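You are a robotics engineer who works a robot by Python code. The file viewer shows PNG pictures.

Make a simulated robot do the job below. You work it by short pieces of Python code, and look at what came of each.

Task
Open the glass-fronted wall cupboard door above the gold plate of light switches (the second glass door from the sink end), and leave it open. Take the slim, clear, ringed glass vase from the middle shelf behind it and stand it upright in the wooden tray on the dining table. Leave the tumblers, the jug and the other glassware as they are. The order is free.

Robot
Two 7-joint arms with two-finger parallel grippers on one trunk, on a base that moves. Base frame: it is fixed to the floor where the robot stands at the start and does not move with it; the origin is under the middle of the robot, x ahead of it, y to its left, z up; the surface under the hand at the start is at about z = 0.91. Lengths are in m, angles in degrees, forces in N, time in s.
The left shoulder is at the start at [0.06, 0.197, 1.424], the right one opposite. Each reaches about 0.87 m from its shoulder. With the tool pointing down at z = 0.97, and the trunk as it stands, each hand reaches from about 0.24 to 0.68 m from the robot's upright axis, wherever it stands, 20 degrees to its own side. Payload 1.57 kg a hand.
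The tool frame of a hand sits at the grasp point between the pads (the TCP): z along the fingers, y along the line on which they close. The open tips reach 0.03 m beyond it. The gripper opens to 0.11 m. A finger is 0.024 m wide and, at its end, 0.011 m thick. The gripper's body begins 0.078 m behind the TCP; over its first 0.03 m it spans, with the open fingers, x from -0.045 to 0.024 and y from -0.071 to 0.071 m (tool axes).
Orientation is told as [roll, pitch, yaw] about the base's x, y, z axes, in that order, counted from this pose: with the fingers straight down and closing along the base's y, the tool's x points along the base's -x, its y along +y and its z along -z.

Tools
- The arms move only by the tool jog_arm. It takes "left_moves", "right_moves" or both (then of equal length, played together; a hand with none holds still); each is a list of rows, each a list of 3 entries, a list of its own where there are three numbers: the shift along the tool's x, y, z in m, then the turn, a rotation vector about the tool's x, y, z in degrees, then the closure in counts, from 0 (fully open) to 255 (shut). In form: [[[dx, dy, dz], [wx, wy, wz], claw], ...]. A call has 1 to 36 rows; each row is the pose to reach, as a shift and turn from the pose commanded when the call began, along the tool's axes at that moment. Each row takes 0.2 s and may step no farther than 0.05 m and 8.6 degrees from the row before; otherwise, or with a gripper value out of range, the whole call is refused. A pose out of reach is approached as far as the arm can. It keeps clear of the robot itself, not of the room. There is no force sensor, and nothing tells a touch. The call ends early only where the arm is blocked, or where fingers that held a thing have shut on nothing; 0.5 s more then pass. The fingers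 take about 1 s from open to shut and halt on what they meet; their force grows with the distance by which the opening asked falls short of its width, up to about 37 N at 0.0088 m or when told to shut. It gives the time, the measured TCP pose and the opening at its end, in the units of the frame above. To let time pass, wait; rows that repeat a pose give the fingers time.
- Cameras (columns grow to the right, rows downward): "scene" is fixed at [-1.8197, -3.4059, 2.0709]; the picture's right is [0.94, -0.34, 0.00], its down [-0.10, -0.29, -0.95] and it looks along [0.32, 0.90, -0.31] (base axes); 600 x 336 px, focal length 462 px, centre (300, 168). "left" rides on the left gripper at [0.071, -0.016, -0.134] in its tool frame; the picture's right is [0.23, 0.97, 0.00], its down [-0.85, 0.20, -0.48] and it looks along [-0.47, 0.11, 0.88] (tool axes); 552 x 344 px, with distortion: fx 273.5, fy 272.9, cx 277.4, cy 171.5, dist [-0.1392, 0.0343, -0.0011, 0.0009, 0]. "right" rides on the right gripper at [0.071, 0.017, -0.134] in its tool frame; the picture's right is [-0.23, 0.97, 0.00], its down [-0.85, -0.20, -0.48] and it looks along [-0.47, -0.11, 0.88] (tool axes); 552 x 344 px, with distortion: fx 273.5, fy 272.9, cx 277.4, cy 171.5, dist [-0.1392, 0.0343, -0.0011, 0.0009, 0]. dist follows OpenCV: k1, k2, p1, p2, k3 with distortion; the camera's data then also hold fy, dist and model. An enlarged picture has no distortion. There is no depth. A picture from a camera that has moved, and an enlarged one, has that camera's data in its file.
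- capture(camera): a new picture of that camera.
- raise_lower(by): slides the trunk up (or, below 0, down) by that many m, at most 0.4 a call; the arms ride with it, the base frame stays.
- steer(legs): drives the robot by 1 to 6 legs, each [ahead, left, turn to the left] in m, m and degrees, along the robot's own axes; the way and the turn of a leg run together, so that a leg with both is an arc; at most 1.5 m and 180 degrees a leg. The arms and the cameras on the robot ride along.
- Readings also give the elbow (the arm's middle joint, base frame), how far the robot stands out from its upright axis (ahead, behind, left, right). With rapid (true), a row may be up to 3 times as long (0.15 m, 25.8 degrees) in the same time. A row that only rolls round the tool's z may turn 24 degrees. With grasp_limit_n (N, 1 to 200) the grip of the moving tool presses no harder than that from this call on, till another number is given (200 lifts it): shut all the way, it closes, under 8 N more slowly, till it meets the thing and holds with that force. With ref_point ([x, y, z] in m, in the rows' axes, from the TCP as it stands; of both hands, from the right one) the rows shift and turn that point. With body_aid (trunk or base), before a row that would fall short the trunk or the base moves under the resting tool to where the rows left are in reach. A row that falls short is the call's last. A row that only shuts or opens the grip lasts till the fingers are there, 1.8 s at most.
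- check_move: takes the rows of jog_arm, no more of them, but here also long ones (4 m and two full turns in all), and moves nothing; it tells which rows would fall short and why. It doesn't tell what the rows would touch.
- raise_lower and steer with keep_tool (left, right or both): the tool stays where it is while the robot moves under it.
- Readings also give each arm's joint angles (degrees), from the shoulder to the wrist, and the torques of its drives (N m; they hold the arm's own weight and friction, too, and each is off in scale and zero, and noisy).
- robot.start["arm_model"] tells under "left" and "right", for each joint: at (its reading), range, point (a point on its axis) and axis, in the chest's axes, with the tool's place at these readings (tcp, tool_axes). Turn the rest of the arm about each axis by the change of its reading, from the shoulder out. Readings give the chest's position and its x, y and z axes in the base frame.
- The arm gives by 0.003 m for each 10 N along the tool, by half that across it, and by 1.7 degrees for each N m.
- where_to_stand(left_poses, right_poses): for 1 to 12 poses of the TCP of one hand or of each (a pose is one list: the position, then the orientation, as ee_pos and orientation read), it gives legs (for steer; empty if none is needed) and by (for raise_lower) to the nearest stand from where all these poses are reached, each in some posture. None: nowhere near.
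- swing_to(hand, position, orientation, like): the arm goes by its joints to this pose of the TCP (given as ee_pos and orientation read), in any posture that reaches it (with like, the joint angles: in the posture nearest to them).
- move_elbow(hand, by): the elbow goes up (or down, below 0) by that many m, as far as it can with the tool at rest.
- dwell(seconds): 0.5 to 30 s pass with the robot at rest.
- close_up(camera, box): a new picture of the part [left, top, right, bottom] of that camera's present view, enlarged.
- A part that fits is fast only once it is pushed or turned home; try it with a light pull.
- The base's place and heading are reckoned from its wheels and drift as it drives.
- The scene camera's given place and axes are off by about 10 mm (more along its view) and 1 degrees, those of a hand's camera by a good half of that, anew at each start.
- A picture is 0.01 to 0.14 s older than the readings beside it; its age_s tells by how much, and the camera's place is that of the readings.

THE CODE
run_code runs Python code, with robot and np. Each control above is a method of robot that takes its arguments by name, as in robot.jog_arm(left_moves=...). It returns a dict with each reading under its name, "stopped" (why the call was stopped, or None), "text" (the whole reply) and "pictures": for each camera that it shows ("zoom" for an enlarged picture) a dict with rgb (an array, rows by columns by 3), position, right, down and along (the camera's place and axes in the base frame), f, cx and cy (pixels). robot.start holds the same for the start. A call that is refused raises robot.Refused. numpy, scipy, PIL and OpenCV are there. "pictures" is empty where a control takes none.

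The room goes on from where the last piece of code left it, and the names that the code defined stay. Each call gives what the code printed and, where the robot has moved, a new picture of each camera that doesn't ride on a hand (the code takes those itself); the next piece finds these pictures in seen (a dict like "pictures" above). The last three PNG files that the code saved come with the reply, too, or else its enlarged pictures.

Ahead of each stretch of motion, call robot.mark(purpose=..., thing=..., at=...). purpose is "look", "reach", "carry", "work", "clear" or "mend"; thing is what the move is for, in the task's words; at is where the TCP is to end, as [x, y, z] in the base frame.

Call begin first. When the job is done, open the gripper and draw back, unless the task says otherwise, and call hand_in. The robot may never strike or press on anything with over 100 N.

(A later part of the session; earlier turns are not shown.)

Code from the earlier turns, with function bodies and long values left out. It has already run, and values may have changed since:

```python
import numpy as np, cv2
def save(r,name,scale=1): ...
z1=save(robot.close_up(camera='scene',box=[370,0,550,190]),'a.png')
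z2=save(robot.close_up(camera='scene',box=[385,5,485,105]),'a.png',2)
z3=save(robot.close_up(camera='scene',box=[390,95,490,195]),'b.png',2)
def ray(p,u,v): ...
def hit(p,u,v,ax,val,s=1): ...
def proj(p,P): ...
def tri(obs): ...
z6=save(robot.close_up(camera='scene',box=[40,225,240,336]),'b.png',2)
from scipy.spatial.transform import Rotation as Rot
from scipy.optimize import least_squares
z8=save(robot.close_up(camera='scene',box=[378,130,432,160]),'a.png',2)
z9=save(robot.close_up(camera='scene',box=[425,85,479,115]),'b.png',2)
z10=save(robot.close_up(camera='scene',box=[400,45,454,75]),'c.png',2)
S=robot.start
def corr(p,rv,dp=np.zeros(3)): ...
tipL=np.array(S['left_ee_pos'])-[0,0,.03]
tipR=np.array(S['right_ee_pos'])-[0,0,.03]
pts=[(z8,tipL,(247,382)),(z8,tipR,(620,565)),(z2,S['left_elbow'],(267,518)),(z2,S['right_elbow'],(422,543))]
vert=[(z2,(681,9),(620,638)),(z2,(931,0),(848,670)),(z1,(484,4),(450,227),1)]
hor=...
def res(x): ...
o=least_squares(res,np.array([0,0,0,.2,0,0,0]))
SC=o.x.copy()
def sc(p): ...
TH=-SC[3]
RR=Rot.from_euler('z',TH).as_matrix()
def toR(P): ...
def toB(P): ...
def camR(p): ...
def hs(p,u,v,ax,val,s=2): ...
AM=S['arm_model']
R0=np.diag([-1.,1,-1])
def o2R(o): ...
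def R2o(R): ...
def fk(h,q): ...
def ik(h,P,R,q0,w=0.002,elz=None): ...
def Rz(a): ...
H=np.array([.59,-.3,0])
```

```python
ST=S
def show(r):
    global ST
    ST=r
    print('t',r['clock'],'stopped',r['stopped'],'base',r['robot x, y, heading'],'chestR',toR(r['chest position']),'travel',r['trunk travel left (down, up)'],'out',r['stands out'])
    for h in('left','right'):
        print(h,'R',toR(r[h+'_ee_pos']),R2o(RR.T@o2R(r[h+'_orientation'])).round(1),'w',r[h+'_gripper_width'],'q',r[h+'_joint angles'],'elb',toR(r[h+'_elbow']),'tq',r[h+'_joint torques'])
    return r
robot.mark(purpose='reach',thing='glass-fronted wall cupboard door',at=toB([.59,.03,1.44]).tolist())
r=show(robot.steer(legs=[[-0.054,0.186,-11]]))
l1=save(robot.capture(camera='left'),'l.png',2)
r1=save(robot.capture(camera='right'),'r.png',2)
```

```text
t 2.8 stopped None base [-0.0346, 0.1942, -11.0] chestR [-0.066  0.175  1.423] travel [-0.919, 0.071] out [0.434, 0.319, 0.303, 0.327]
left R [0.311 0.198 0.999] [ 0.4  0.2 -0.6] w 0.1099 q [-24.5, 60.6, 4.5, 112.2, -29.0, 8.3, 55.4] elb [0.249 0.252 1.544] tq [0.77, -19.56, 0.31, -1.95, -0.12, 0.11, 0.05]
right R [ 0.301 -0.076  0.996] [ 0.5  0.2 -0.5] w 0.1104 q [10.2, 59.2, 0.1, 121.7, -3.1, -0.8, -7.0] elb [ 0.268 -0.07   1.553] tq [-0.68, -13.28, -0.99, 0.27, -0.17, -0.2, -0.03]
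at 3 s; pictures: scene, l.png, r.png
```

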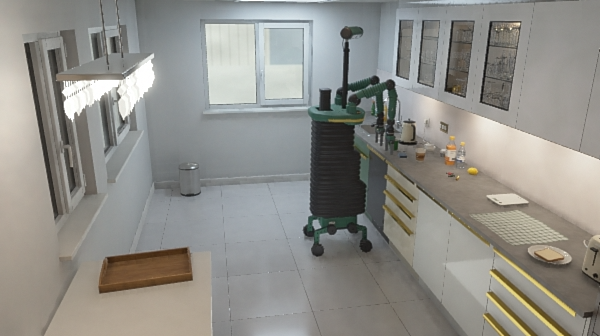

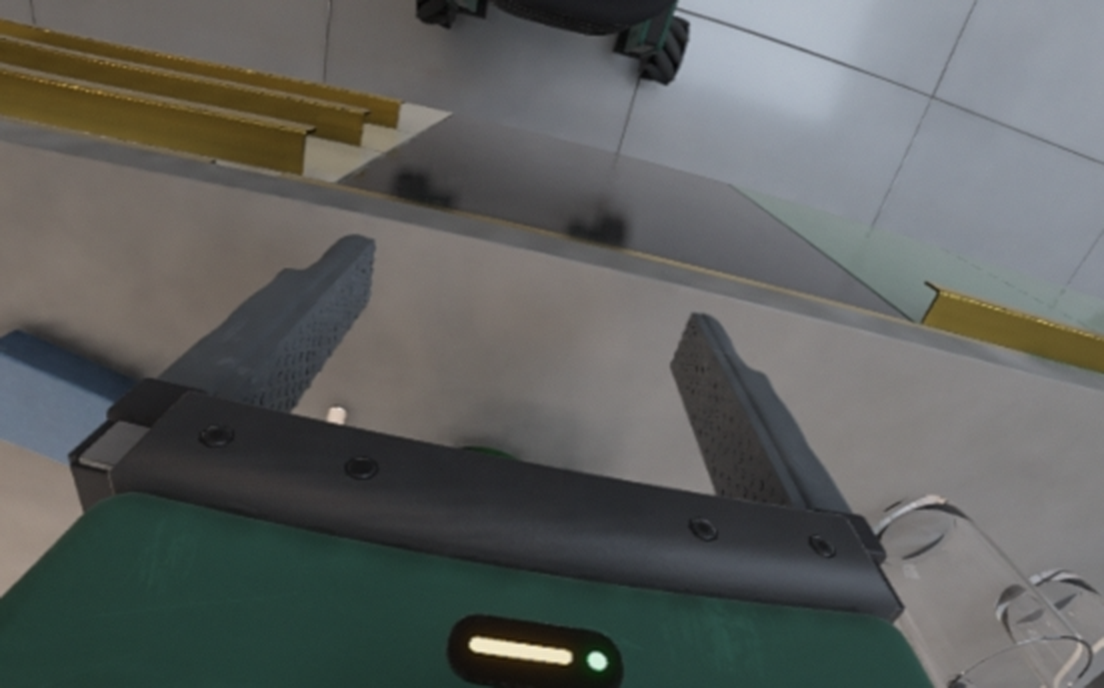

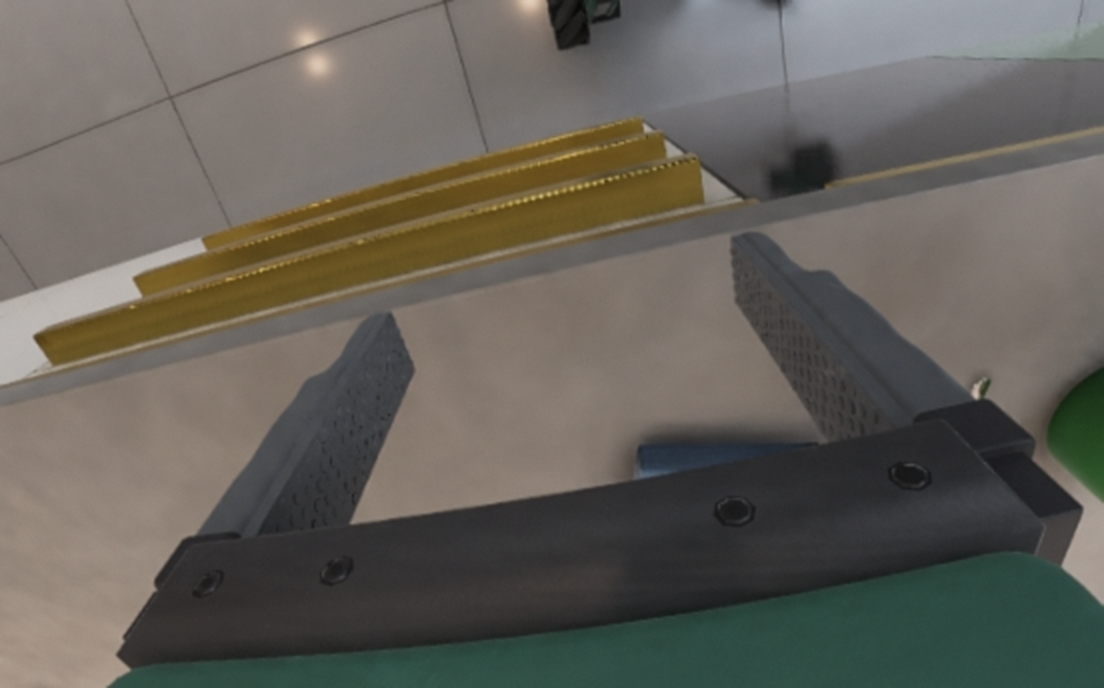

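```python
from scipy.spatial.transform import Slerp, RotationSpline
from scipy.interpolate import PchipInterpolator, CubicSpline
def cur(h): return toR(ST[h+'_ee_pos']),RR.T@o2R(ST[h+'_orientation'])
def path(h,wps,n,ease=0.5,start=None):
    # wps: (t, pos, R or rpy, claw), room frame
    P0,Rc=start or cur(h)
    T=[0]+[w[0] for w in wps];P=[P0]+[np.array(w[1],float) for w in wps]
    Rs=[Rc]+[(w[2] if np.ndim(w[2])==2 else o2R(w[2])) for w in wps]
    C=[CL[h]]+[w[3] for w in wps]
    u=np.arange(1,n+1)/n;u=(1-ease)*u+ease*(3*u**2-2*u**3);u=np.clip(u*T[-1],0,T[-1])
    pp=PchipInterpolator(T,np.array(P))(u);rr=Slerp(T,Rot.from_matrix(Rs))(u).as_matrix();cc=np.interp(u,T,C)
    return list(zip(pp,rr,cc))
def rows(h,pl,start=None):
    P0,Rc=start or cur(h)
    return [[(Rc.T@(p-P0)).round(5).tolist(),Rot.from_matrix(Rc.T@r).as_rotvec(degrees=True).round(3).tolist(),int(round(c))] for p,r,c in pl]
def steps(h,pl):
    P0,Rc=cur(h);L=[(P0,Rc,0)]+pl
    return max(np.linalg.norm(a[0]-b[0]) for a,b in zip(L,L[1:])),max(np.degrees(Rot.from_matrix(a[1].T@b[1]).magnitude()) for a,b in zip(L,L[1:]))
def chest(): return toR(ST['chest position']),RR.T@np.array(ST['chest axes']).T
def sim(h,pl,every=3,q=None,elz=None):
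    C,Rc=chest();q=np.array(ST[h+'_joint angles']) if q is None else np.array(q,float)
    for i,(p,r,c) in enumerate(pl):
        q,e=ik(h,Rc.T@(p-C),Rc.T@r,q,elz=None if elz is None else elz-C[2]);J=fk(h,q)[2]
        if i%every==0 or i==len(pl)-1: print(i,p,q.round(),round(e,2),'elb',Rc@J[3]+C,'wr',Rc@J[5]+C)
CL={'left':0,'right':0}
print(chest())
pL=path('left',[(.45,[.40,.25,1.17],[0,-45,-20],0),(1,[.36,.36,1.39],[0,-98,-52],0)],20)
pR=path('right',[(.45,[.43,-.04,1.16],[0,-55,0],0),(1,[.47,0.0,1.42],[0,-125,0],0)],20)
print(steps('left',pL),steps('right',pR));sim('left',pL);sim('right',pR)
print(robot.check_move(left_moves=rows('left',pL),right_moves=rows('right',pR))['text'])
print('edge',[hit(camR(l1),u,v,2,.91,2) for u,v in[(10,143),(600,266),(1090,385)]],[hit(camR(r1),u,v,2,.91,2) for u,v in[(10,404),(600,266),(1090,157)]])
```

```text
(array([-0.066,  0.175,  1.423]), array([[ 1.   ,  0.009,  0.003],
       [-0.009,  1.   , -0.004],
       [-0.003,  0.004,  1.   ]]))
(np.float64(0.026668368613316583), np.float64(6.952776531025014)) (np.float64(0.028432713301398217), np.float64(7.938636363636379))
0 [0.32  0.201 1.009] [-26.  59.   2. 113. -30.   6.  55.] 0.0 elb [0.246 0.245 1.554] wr [0.309 0.201 1.252]
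3 [0.356 0.212 1.056] [-36.  52. -11. 122. -29.  -9.  53.] 0.0 elb [0.209 0.22  1.59 ] wr [0.294 0.226 1.29 ]
6 [0.39  0.232 1.118] [-46.  47. -27. 133. -22. -30.  42.] 0.0 elb [0.173 0.203 1.614] wr [0.268 0.268 1.325]
9 [0.4   0.258 1.19 ] [-49.  46. -40. 144. -25. -59.  34.] 0.48 elb [0.166 0.205 1.622] wr [0.235 0.332 1.346]
12 [0.397 0.29  1.262] [ -51.   74.  -66.  144.  -29. -110.   53.] 1.99 elb [0.204 0.155 1.494] wr [0.234 0.429 1.35 ]
15 [0.385 0.324 1.328] [ -16.   47.  -46.  144.  -60. -112.   18.] 0.15 elb [0.233 0.327 1.618] wr [0.212 0.492 1.355]
18 [0.366 0.353 1.378] [  10.   39.  -29.  139.  -80. -112.    9.] 0.0 elb [0.207 0.426 1.646] wr [0.212 0.539 1.356]
19 [0.36 0.36 1.39] [  16.   38.  -24.  138.  -84. -112.    8.] 0.0 elb [0.197 0.446 1.649] wr [0.212 0.55  1.356]
0 [ 0.312 -0.074  1.005] [ 11.  58.   1. 123.  -3.  -4.  -7.] 0.0 elb [ 0.266 -0.075  1.558] wr [ 0.298 -0.076  1.248]
3 [ 0.357 -0.064  1.047] [ 11.  52.   3. 130.  -3. -19.  -7.] 0.0 elb [ 0.25  -0.073  1.587] wr [ 0.28  -0.065  1.277]
6 [ 0.405 -0.05   1.107] [ 11.  47.   5. 137.  -3. -42.  -6.] 0.0 elb [ 0.237 -0.069  1.607] wr [ 0.254 -0.051  1.297]
9 [ 0.436 -0.036  1.181] [ 11.  47.   7. 143.  -3. -71.  -6.] 0.0 elb [ 0.238 -0.065  1.607] wr [ 0.223 -0.036  1.297]
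12 [ 0.455 -0.022  1.262] [  9.  51.   8. 143.  -4. -98.  -7.] 0.0 elb [ 0.249 -0.06   1.591] wr [ 0.213 -0.022  1.284]
15 [ 0.466 -0.011  1.341] [  29.   59.   29.  139.  -20. -112.  -29.] 0.0 elb [ 0.242 -0.147  1.556] wr [ 0.232 -0.011  1.276]
18 [ 0.47  -0.002  1.405] [  42.   69.   44.  133.  -40. -112.  -47.] 0.0 elb [ 0.226 -0.204  1.513] wr [ 0.262 -0.002  1.278]
19 [0.47 0.   1.42] [  43.   70.   46.  132.  -43. -112.  -49.] 0.0 elb [ 0.224 -0.208  1.507] wr [0.271 0.    1.281]
left hand would fall short: row 11, 12, 13, 14, 15, 16, 17, 18, 19, 20 (row 11: joint 4 at its end (1 is at the shoulder); short by 0.014 m and 3.0 degrees; another posture of the arm reaches the last pose; with body_aid the robot looks for a place from which the rows are in reach)
edge [array([ 0.312, -0.043,  0.91 ]), array([0.316, 0.219, 0.91 ]), array([0.32 , 0.506, 0.91 ])] [array([ 0.313, -0.397,  0.91 ]), array([ 0.316, -0.061,  0.91 ]), array([0.314, 0.16 , 0.91 ])]
at 3 s; pictures: scene
```

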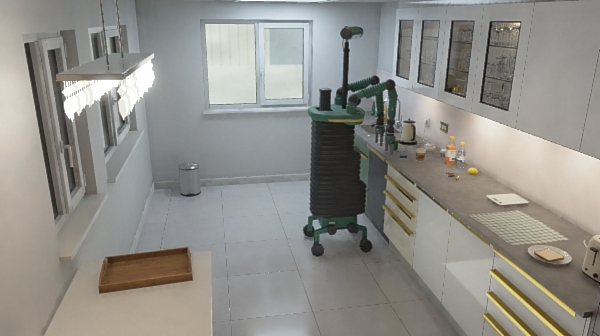

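```python
pL=path('left',[(.45,[.43,.31,1.16],[0,-42,-24],0),(1,[.375,.43,1.39],[0,-95,-58],0)],20)
pR=path('right',[(.45,[.45,-.04,1.16],[0,-55,0],0),(1,[.48,0.0,1.42],[0,-122,0],0)],20)
sim('left',pL)
c=robot.check_move(left_moves=rows('left',pL),right_moves=rows('right',pR))['text'];print(c)
if 'short' not in c:
    robot.mark(purpose='reach',thing='glass-fronted wall cupboard door',at=toB([.48,0,1.42]).tolist())
    r=show(robot.jog_arm(left_moves=rows('left',pL),right_moves=rows('right',pR)))
    l2=save(robot.capture(camera='left'),'l.png',2)
    r2=save(robot.capture(camera='right'),'r.png',2)
```

```text
0 [0.323 0.206 1.008] [-25.  59.   3. 113. -30.   6.  54.] 0.0 elb [0.25  0.251 1.553] wr [0.313 0.207 1.251]
3 [0.371 0.237 1.05 ] [-27.  52.  -8. 120. -34.  -8.  50.] 0.0 elb [0.231 0.252 1.586] wr [0.314 0.253 1.286]
6 [0.417 0.278 1.109] [-29.  46. -20. 128. -34. -28.  37.] 0.0 elb [0.215 0.263 1.614] wr [0.304 0.319 1.321]
9 [0.43  0.322 1.179] [-20.  42. -28. 137. -43. -54.  25.] 0.0 elb [0.213 0.308 1.636] wr [0.274 0.405 1.346]
12 [0.426 0.363 1.253] [ -3.  41. -32. 135. -66. -79.  22.] 0.0 elb [0.22  0.376 1.639] wr [0.258 0.505 1.358]
15 [0.409 0.399 1.323] [   9.   43.  -33.  127.  -80. -100.   21.] 0.0 elb [0.22  0.427 1.632] wr [0.253 0.581 1.363]
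18 [0.383 0.424 1.377] [  21.   42.  -28.  122.  -91. -112.   19.] 0.0 elb [0.205 0.47  1.633] wr [0.248 0.626 1.367]
19 [0.375 0.43  1.39 ] [  27.   41.  -22.  121.  -94. -112.   19.] 0.0 elb [0.191 0.488 1.637] wr [0.247 0.635 1.369]
every row is in reach
t 7.9 stopped None base [-0.0345, 0.1942, -11.0] chestR [-0.068  0.182  1.423] travel [-0.919, 0.071] out [0.581, 0.319, 0.519, 0.414]
left R [0.374 0.438 1.392] [179.8 -84.6 122.1] w 0.1099 q [31.5, 39.6, -17.7, 120.8, -96.3, -110.0, 19.0] elb [0.177 0.504 1.64 ] tq [0.14, -16.94, 0.16, -4.26, 0.59, -0.81, 0.12]
right R [0.475 0.003 1.422] [-179.7  -57.7  179.4] w 0.1104 q [35.3, 60.2, 39.3, 133.4, -30.7, -115.8, -38.6] elb [ 0.229 -0.162  1.553] tq [-0.27, -12.24, 3.55, -0.24, -0.59, -1.05, -0.06]
at 8 s; pictures: scene, l.png, r.png
```

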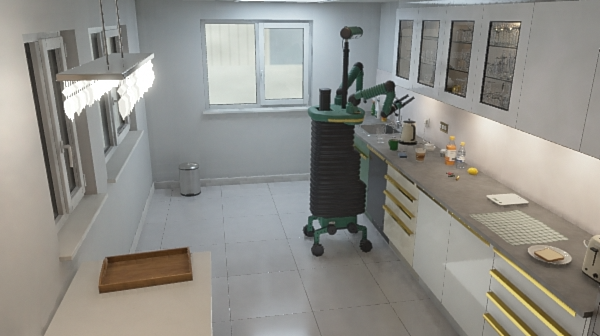

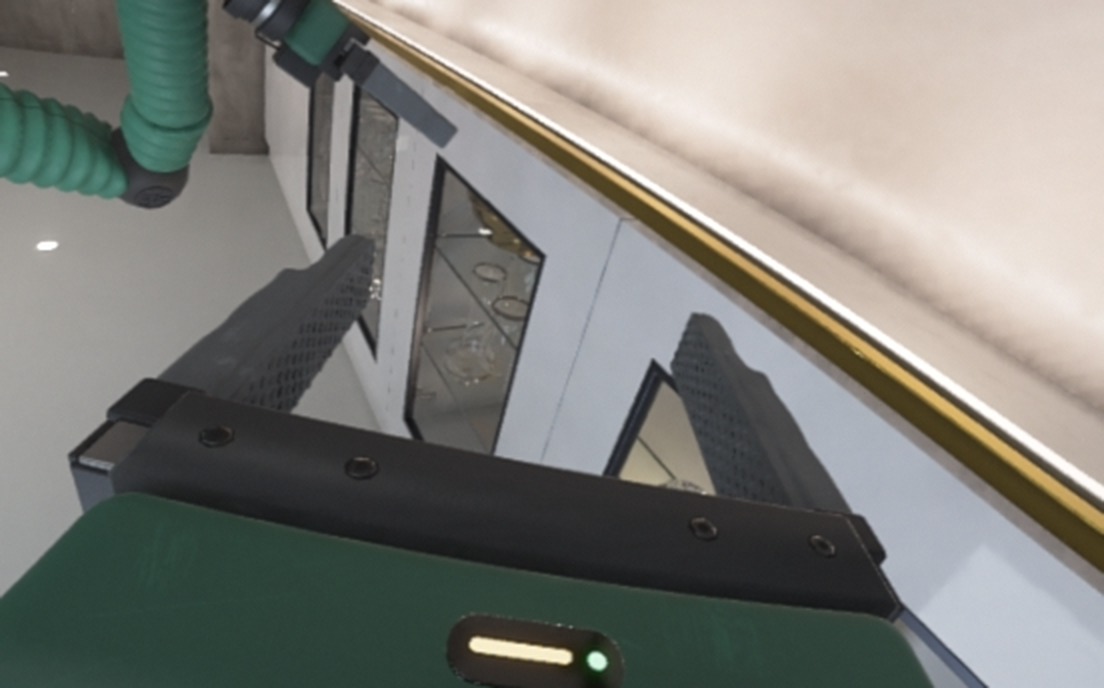

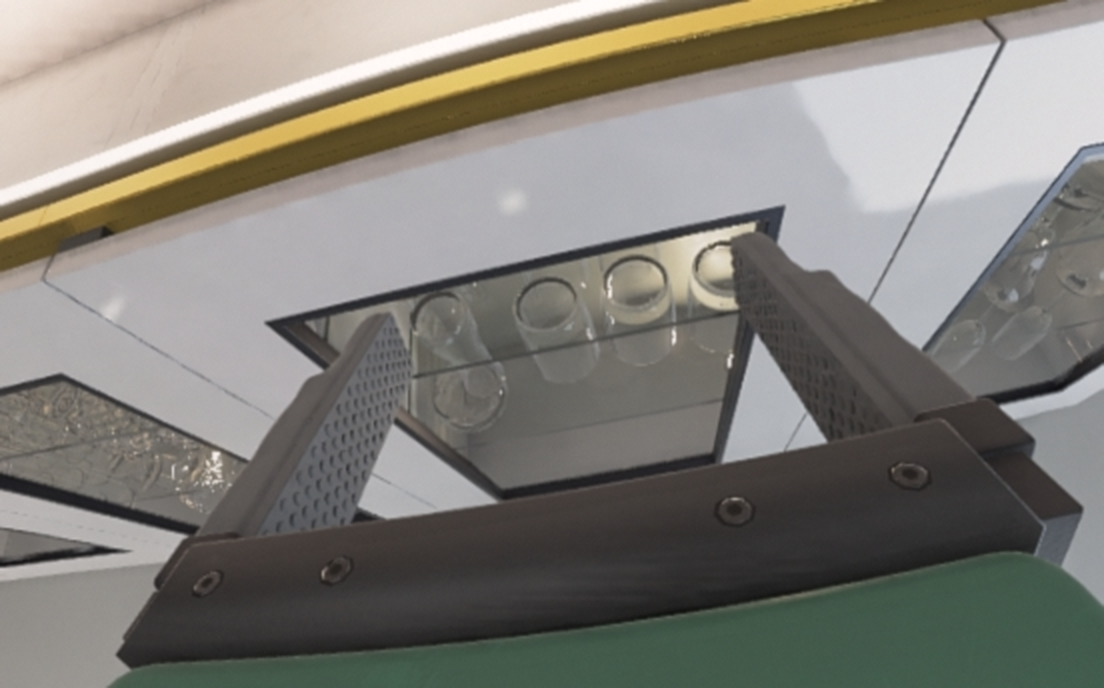

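```python
ra=save(robot.close_up(camera='right',box=[442,0,552,68]),'a.png',2)
la=save(robot.close_up(camera='left',box=[270,75,362,132]),'b.png',2)
rb=save(robot.close_up(camera='right',box=[0,85,110,153]),'c.png',2)
L=camR(l2);R_=camR(r2);Z=camR(sc(z2))
print(tri([(L,622,219,2),(R_,1004,41,2)]),tri([(L,622,219,2),(R_,1004,41,2),(Z,447,575,2)]))
print(tri([(Z,620,636,2),(R_,44,281,2)]))
print('win',tri([(L,547,255,2),(R_,785,205,2)]),tri([(L,547,255,2),(R_,785,205,2),(Z,481,522,2)]))
print('win',tri([(L,439,154,2),(R_,264,322,2)]),tri([(L,439,154,2),(R_,264,322,2),(Z,591,557,2)]))
print(L['position'],R_['position'])
```

```text
(array([0.593, 0.213, 1.453]), [0.0059, 0.0059]) (array([0.594, 0.213, 1.452]), [0.0067, 0.0052, 0.0019])
(array([ 0.598, -0.278,  1.453]), [0.0014, 0.0014])
win (array([0.592, 0.126, 1.534]), [0.0057, 0.0057]) (array([0.594, 0.125, 1.534]), [0.0069, 0.0048, 0.0031])
win (array([ 0.597, -0.194,  1.541]), [0.0046, 0.0046]) (array([ 0.595, -0.191,  1.537]), [0.0067, 0.0032, 0.0044])
[0.29  0.535 1.307] [0.403 0.02  1.291]
at 8 s; pictures: a.png, b.png, c.png
```

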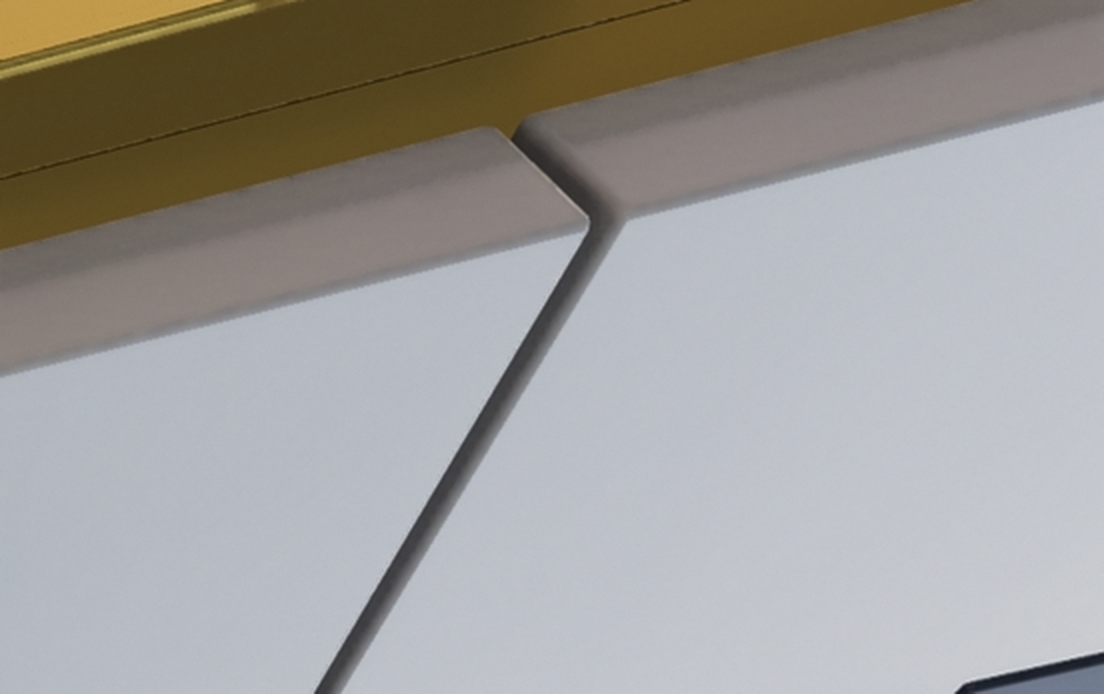

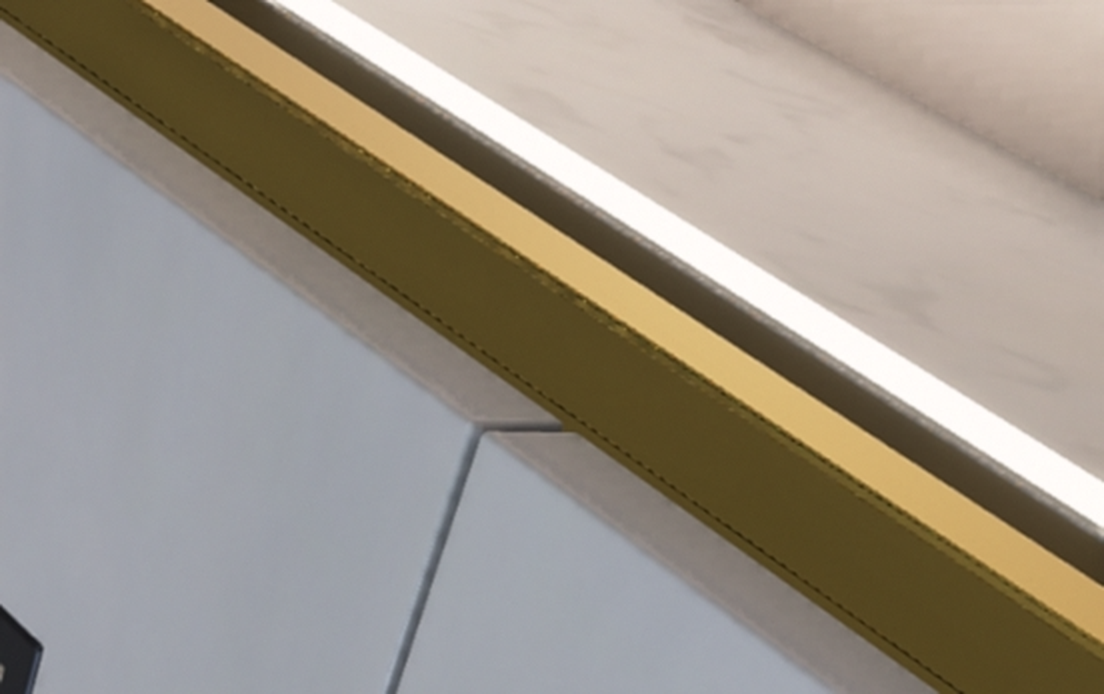

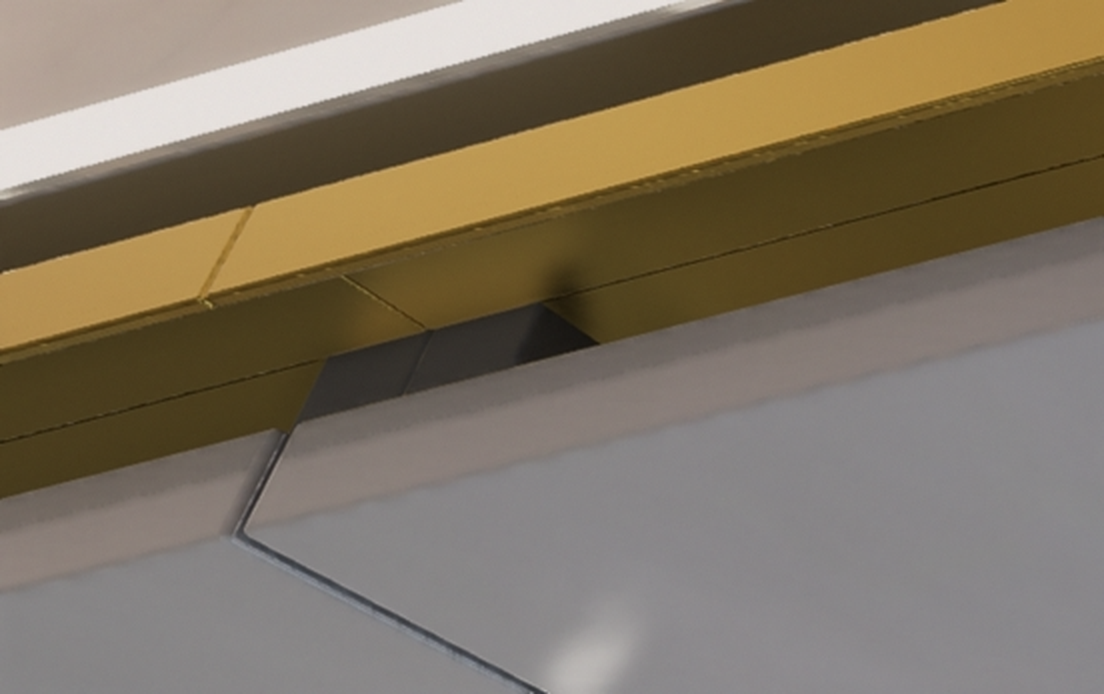

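```python
np.set_printoptions(precision=4)
B=camR(rb)
Y=hit(B,240,536,2,1.453,2)[1]
for n,uv in [('door front',(240,536)),('door back',(284,430)),('side a',(407,393)),('side b',(430,331)),('vert low',(343,277)),('flange front top',(212,306)),('flange front',(203,299)),('flange back',(253,207))]:
    print(n,hit(B,*uv,1,Y,2))
P=hit(B,430,331,1,Y,2)
print('side corner',hit(B,542,302,2,P[2],2),hit(B,328,358,2,P[2],2))
Y2=hit(B,542,302,2,P[2],2)[1];print('up',hit(B,598,344,1,Y2,2))
A=camR(ra);print(hit(A,600,222,2,1.453,2),hit(A,505,122,2,1.453,2))
print('led',ray(B,250,120/2),[hit(B,u,v,2,1.45,2) for u,v in[(250,125),(250,58)]])
Z9=camR(sc(z9))
for uv in[(600,455),(600,466)]: print('scene strip',[hit(Z9,*uv,0,X,2) for X in(.595,.62,.63)])
print('vase',hit(R_,440,315,2,1.705,2),[hit(R_,*uv,2,1.705,2) for uv in[(545,303),(635,283),(722,268)]])
rc=save(robot.close_up(camera='right',box=[170,110,370,235]),'a.png',2)
rd=save(robot.close_up(camera='right',box=[180,0,330,93]),'b.png',2)
lb=save(robot.close_up(camera='left',box=[430,200,552,300]),'c.png',2)
```

```text
door front [ 0.5965 -0.2764  1.453 ]
door back [ 0.6131 -0.2764  1.4521]
side a [ 0.628  -0.2764  1.4624]
side b [ 0.6387 -0.2764  1.4617]
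vert low [ 0.6384 -0.2764  1.4503]
flange front top [ 0.6237 -0.2764  1.4398]
flange front [ 0.6239 -0.2764  1.4387]
flange back [ 0.64   -0.2764  1.4386]
side corner [ 0.639  -0.2587  1.4617] [ 0.6384 -0.2927  1.4617]
up [ 0.6385 -0.2587  1.47  ]
[0.6029 0.2196 1.453 ] [0.6217 0.2203 1.453 ]
led (array([0.4026, 0.0201, 1.2913]), array([ 0.628 , -0.6781,  0.3819])) [array([ 0.6779, -0.3089,  1.45  ]), array([ 0.6948, -0.3168,  1.45  ])]
scene strip [array([ 0.595 , -0.5129,  1.4478]), array([ 0.62 , -0.468,  1.439]), array([ 0.63  , -0.45  ,  1.4355])]
scene strip [array([ 0.595 , -0.5137,  1.4442]), array([ 0.62  , -0.4688,  1.4354]), array([ 0.63  , -0.4508,  1.4318])]
vase [ 0.6934 -0.136   1.705 ] [array([ 0.6823, -0.0345,  1.705 ]), array([0.6839, 0.0493, 1.705 ]), array([0.6812, 0.1283, 1.705 ])]
at 8 s; pictures: a.png, b.png, c.png
```

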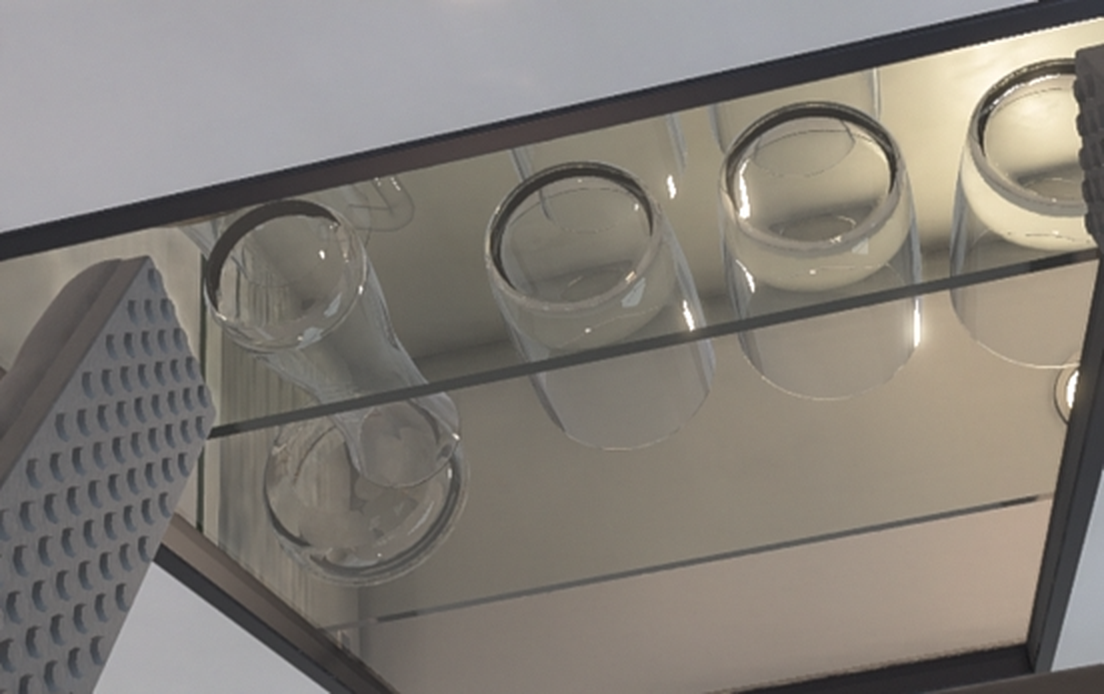

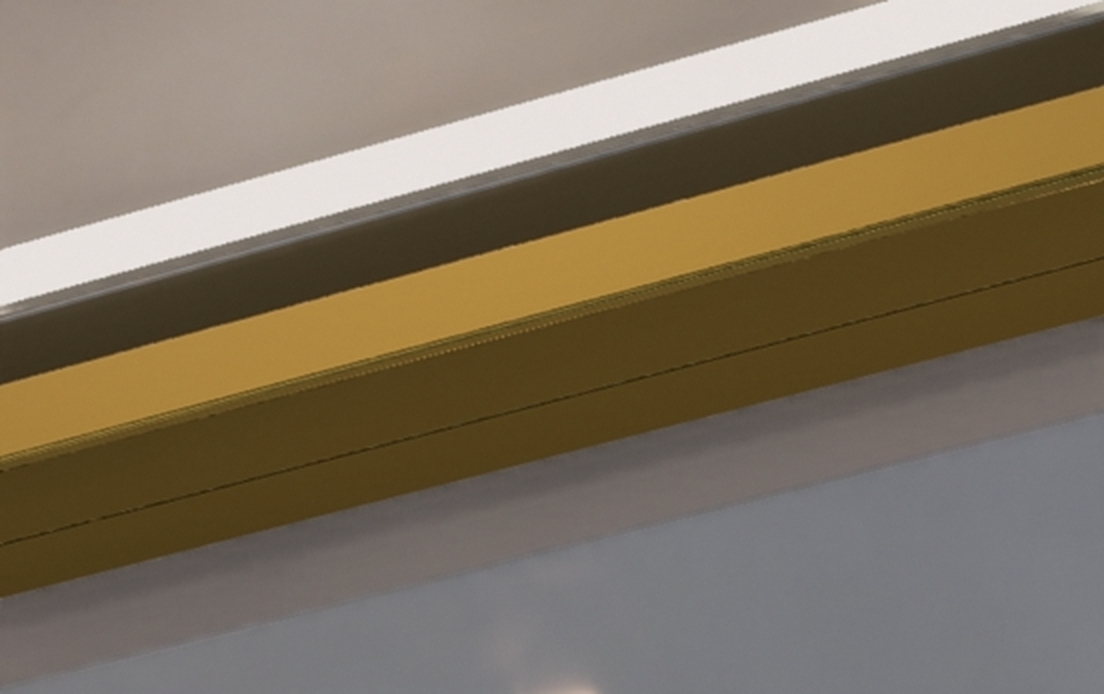

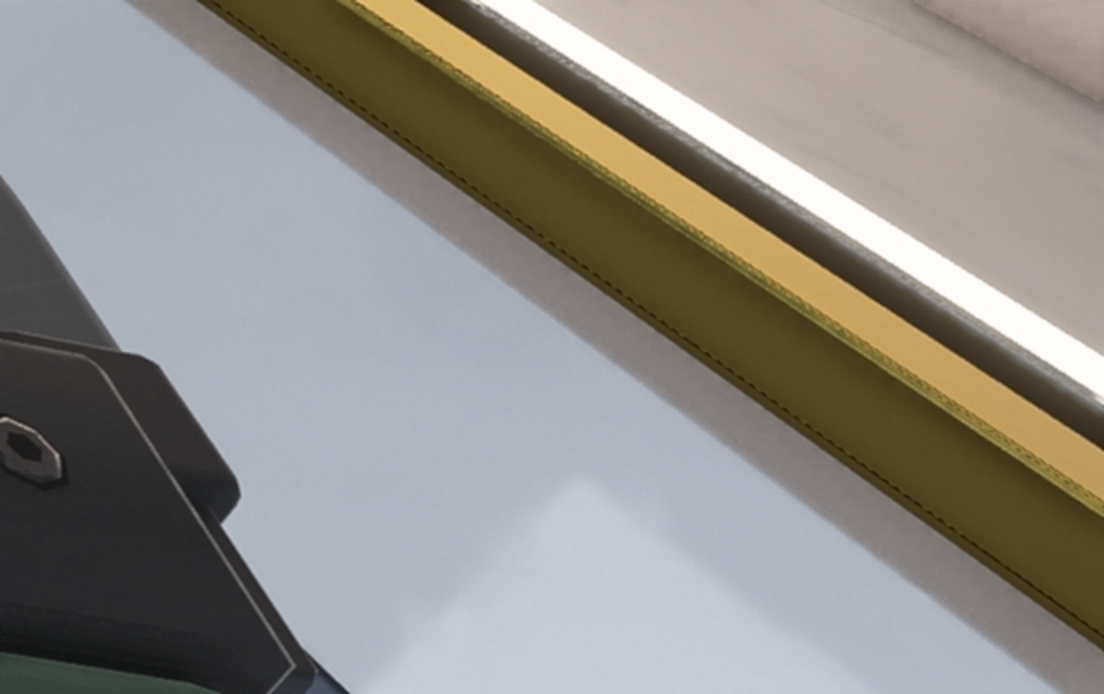

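```python
np.set_printoptions(precision=3)
def Rhook(th,a=0):
    t=np.radians(th);y=np.array([np.sin(t),0,-np.cos(t)]);z=np.array([np.cos(t),0,np.sin(t)])
    return Rz(a)@np.column_stack([np.cross(y,z),y,z])
robot.mark(purpose='reach',thing='glass-fronted wall cupboard door',at=toB([.569,.06,1.408]).tolist())
r=show(robot.raise_lower(by=-0.19))
l3=save(robot.capture(camera='left'),'l.png',2)
r3=save(robot.capture(camera='right'),'r.png',2)
pR=path('right',[(1,[.566,.06,1.403],Rhook(60,-.6),150)],14)
print(steps('right',pR));sim('right',pR)
print(robot.check_move(right_moves=rows('right',pR))['text'])
```

```text
t 10.7 stopped None base [-0.0345, 0.1942, -11.0] chestR [-0.067  0.182  1.234] travel [-0.729, 0.261] out [0.581, 0.319, 0.519, 0.415]
left R [0.374 0.437 1.202] [179.8 -84.6 122.1] w 0.1099 q [31.3, 39.7, -17.7, 120.8, -96.2, -109.9, 19.1] elb [0.176 0.504 1.454] tq [0.76, -17.28, -0.05, -4.53, 0.6, -0.78, -0.01]
right R [0.477 0.004 1.233] [-179.5  -57.9  179.3] w 0.1104 q [35.5, 60.1, 39.6, 133.5, -30.7, -115.4, -38.7] elb [ 0.229 -0.164  1.364] tq [-0.54, -11.49, 3.16, -0.46, -0.74, -1.05, -0.01]
(np.float64(0.01779150106891173), np.float64(8.304217004910218))
0 [0.48  0.006 1.24 ] [  40.   65.   46.  132.  -35. -112.  -49.] 0.0 elb [ 0.225 -0.186  1.344] wr [0.277 0.011 1.108]
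3 [0.498 0.018 1.274] [  39.   67.   52.  126.  -34. -112.  -70.] 0.0 elb [ 0.233 -0.179  1.337] wr [0.308 0.036 1.124]
6 [0.521 0.032 1.318] [  34.   66.   55.  117.  -33. -112.  -93.] 0.0 elb [ 0.244 -0.157  1.342] wr [0.353 0.058 1.144]
9 [0.544 0.046 1.362] [  28.   62.   51.  107.  -31. -111. -110.] 0.0 elb [ 0.251 -0.124  1.363] wr [0.401 0.065 1.166]
12 [0.562 0.058 1.396] [  23.   59.   46.   98.  -30. -109. -123.] 0.0 elb [ 0.252 -0.101  1.377] wr [0.437 0.063 1.187]
13 [0.566 0.06  1.403] [  22.   58.   45.   97.  -30. -108. -125.] 0.0 elb [ 0.252 -0.097  1.379] wr [0.445 0.061 1.193]
every row is in reach
at 11 s; pictures: scene, l.png, r.png
```

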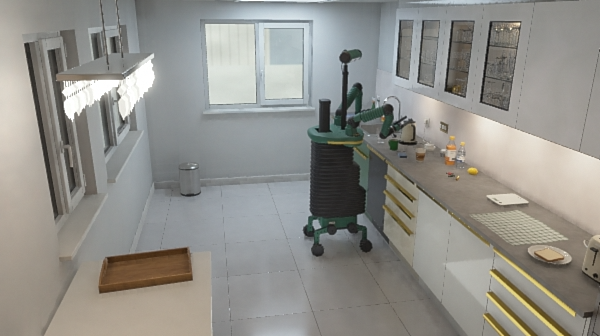

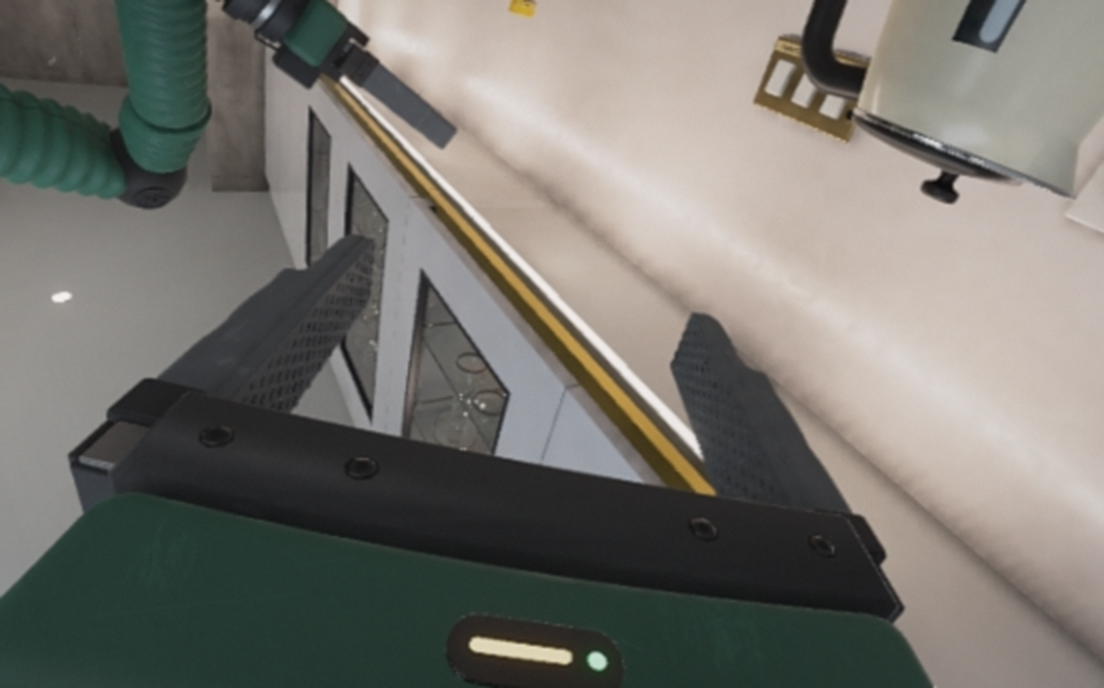

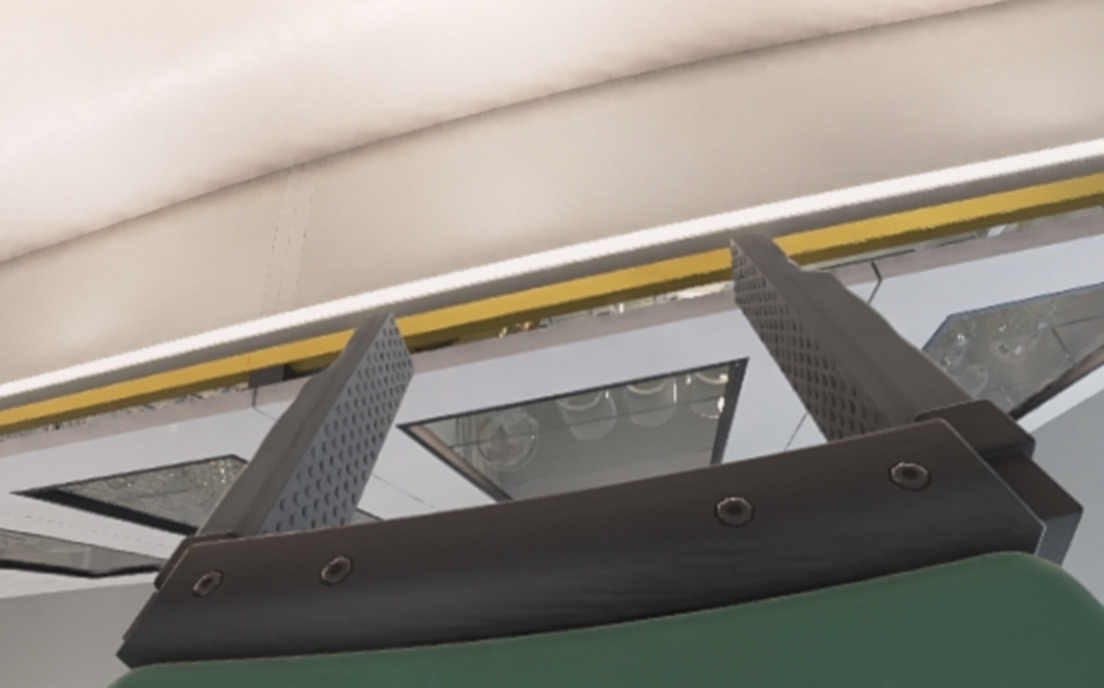

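```python
re_=save(robot.close_up(camera='right',box=[90,160,182,217]),'a.png',2)
rf=save(robot.close_up(camera='right',box=[395,100,487,157]),'b.png',2)
rg=save(robot.close_up(camera='right',box=[200,120,370,226]),'c.png',2)
```

```text
at 11 s; pictures: a.png, b.png, c.png
```

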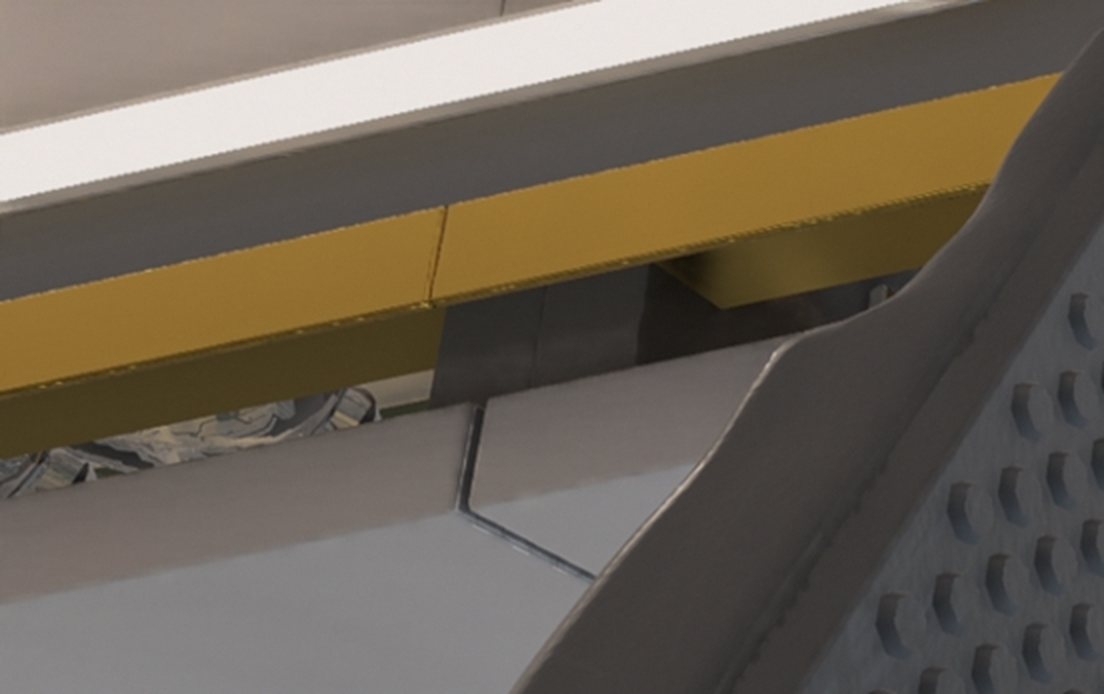

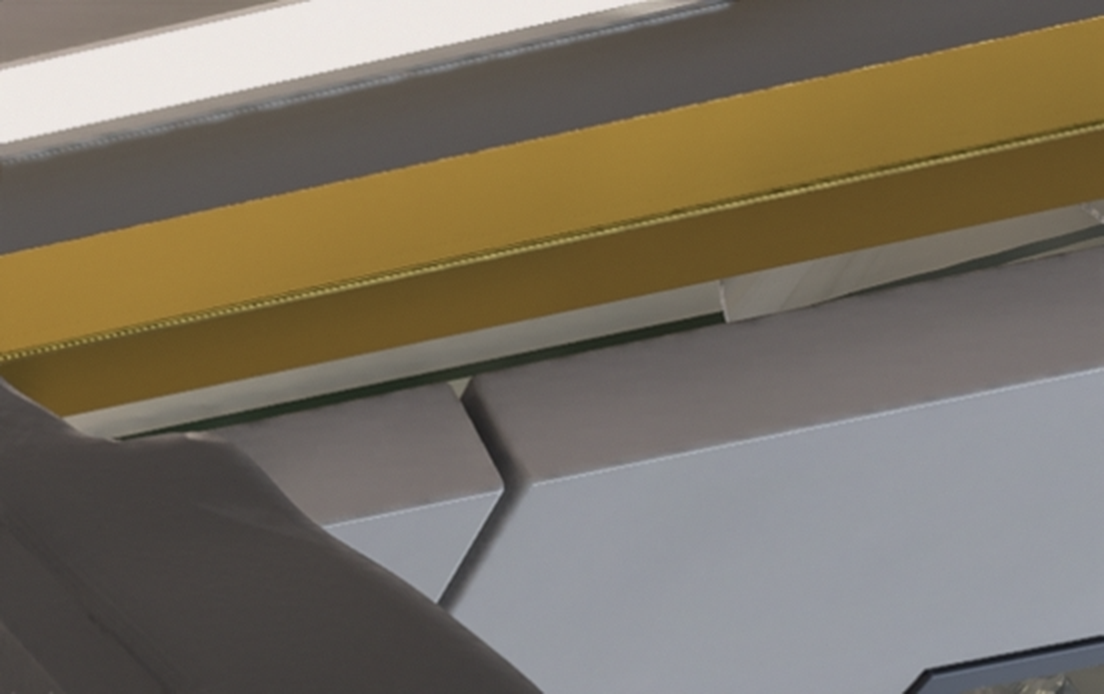

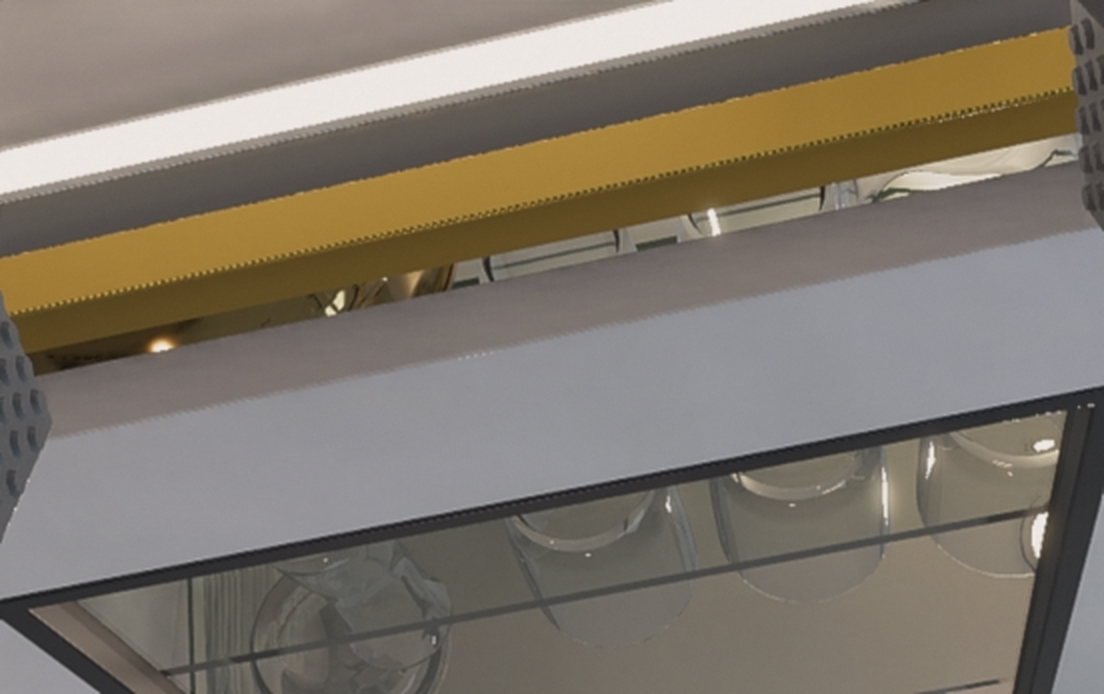

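```python
np.set_printoptions(precision=4)
E=camR(re_);F=camR(rf);G=camR(rg);C_=camR(rc)
print('front R',tri([(B,240,536,2),(E,464,510,2)]))
print('back R',tri([(B,284,430,2),(E,479,402,2)]))
print('flange f',tri([(B,203,299,2),(E,430,300,2)]))
print('flange b',tri([(B,253,207,2),(E,446,207,2)]))
print('front L',tri([(A,607,222,2),(F,517,487,2)]))
print('back L',tri([(A,510,122,2),(F,462,380,2)]))
Y=tri([(B,240,536,2),(E,464,510,2)])[0][1]
for uv in[(464,510),(479,402),(430,300),(446,207)]: print(hit(E,*uv,1,Y,2))
print('top',hit(E,722,308,1,Y+.018,2))
def line2(obs):
    # horizontal line along y seen in several pictures
    A_=[];b=[]
    for p,u,v in obs:
        o,d=ray(p,u/2,v/2);n=np.array([d[2],-d[0]]);n/=np.linalg.norm(n);A_.append(n);b.append(n@o[[0,2]])
    return np.linalg.lstsq(np.array(A_),np.array(b),rcond=None)[0]
print('shelf',line2([(C_,600,353),(G,600,591)]),'upper',line2([(C_,1020,500),(G,970,686)]))
print('tumbler rim front',line2([(C_,835,398),(G,810,601)]))
print('vase top',tri([(C_,402,438,2),(G,388,622,2)]),'ring',tri([(C_,365,495,2),(G,348,655,2)]))
for z in(1.705,1.8,1.87,1.91):print(proj(C_,[.6934,-.136,z])*2)
```

```text
front R (array([ 0.597 , -0.2762,  1.453 ]), [0.0005, 0.0005])
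back R (array([ 0.6143, -0.2767,  1.4525]), [0.0008, 0.0008])
flange f (array([ 0.6253, -0.2768,  1.4391]), [0.0009, 0.0009])
flange b (array([ 0.6415, -0.2771,  1.4392]), [0.0008, 0.0008])
front L (array([0.5991, 0.2183, 1.4508]), [0.0012, 0.0012])
back L (array([0.6171, 0.2183, 1.4503]), [0.0012, 0.0012])
[ 0.5976 -0.2762  1.4534]
[ 0.615  -0.2762  1.4525]
[ 0.626  -0.2762  1.4391]
[ 0.6417 -0.2762  1.4387]
top [ 0.6405 -0.2582  1.4805]
shelf [0.6305 1.6991] upper [0.6266 1.8854]
tumbler rim front [0.65   1.8044]
vase top (array([ 0.6953, -0.1412,  1.8567]), [0.0011, 0.0011]) ring (array([ 0.7141, -0.1848,  1.944 ]), [0.0013, 0.0013])
[284.6434 264.8645]
[370.5759 384.2659]
[420.2164 453.2404]
[444.7006 487.2607]
at 11 s; pictures: none, as the robot has not moved
```

```python
def go(h,pl,**kw):
    r=robot.jog_arm(**{h+'_moves':rows(h,pl)},**kw);CL[h]=pl[-1][2]
    show(r)
    if r['stopped'] or 'short' in r['text']: print(r['text'])
    return r
pR=path('right',[(1,[.570,.06,1.411],Rhook(60,-.3),150)],14)
print(steps('right',pR))
robot.mark(purpose='reach',thing='glass-fronted wall cupboard door',at=toB([.570,.06,1.411]).tolist())
r=go('right',pR)
r4=save(robot.capture(camera='right'),'r.png',2)
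l4=save(robot.capture(camera='left'),'l.png',2)
u,v=proj(camR(l4),[.61,.06,1.435])
l4z=save(robot.close_up(camera='left',box=[int(u-46),int(v-29),int(u+46),int(v+29)]),'a.png',2)
```

```text
(np.float64(0.018556247313185555), np.float64(8.285512680157565))
t 14.1 stopped None base [-0.0345, 0.1942, -11.0] chestR [-0.0668  0.183   1.2322] travel [-0.729, 0.261] out [0.687, 0.319, 0.519, 0.317]
left R [0.3734 0.4378 1.2026] [-179.8  -84.6  121.9] w 0.1099 q [31.4, 39.7, -17.7, 120.8, -96.3, -109.9, 19.0] elb [0.1761 0.5041 1.4535] tq [0.11, -17.41, -0.11, -3.74, 0.52, -0.81, 0.1]
right R [0.57   0.063  1.4116] [-149.8    0.1   89.8] w 0.045 q [16.1, 52.3, 36.2, 96.5, -21.6, -109.6, -118.5] elb [ 0.2442 -0.0704  1.4016] tq [0.37, -15.16, 3.27, -4.39, -0.4, -0.71, -0.01]
at 14 s; pictures: scene, r.png, l.png, a.png
```

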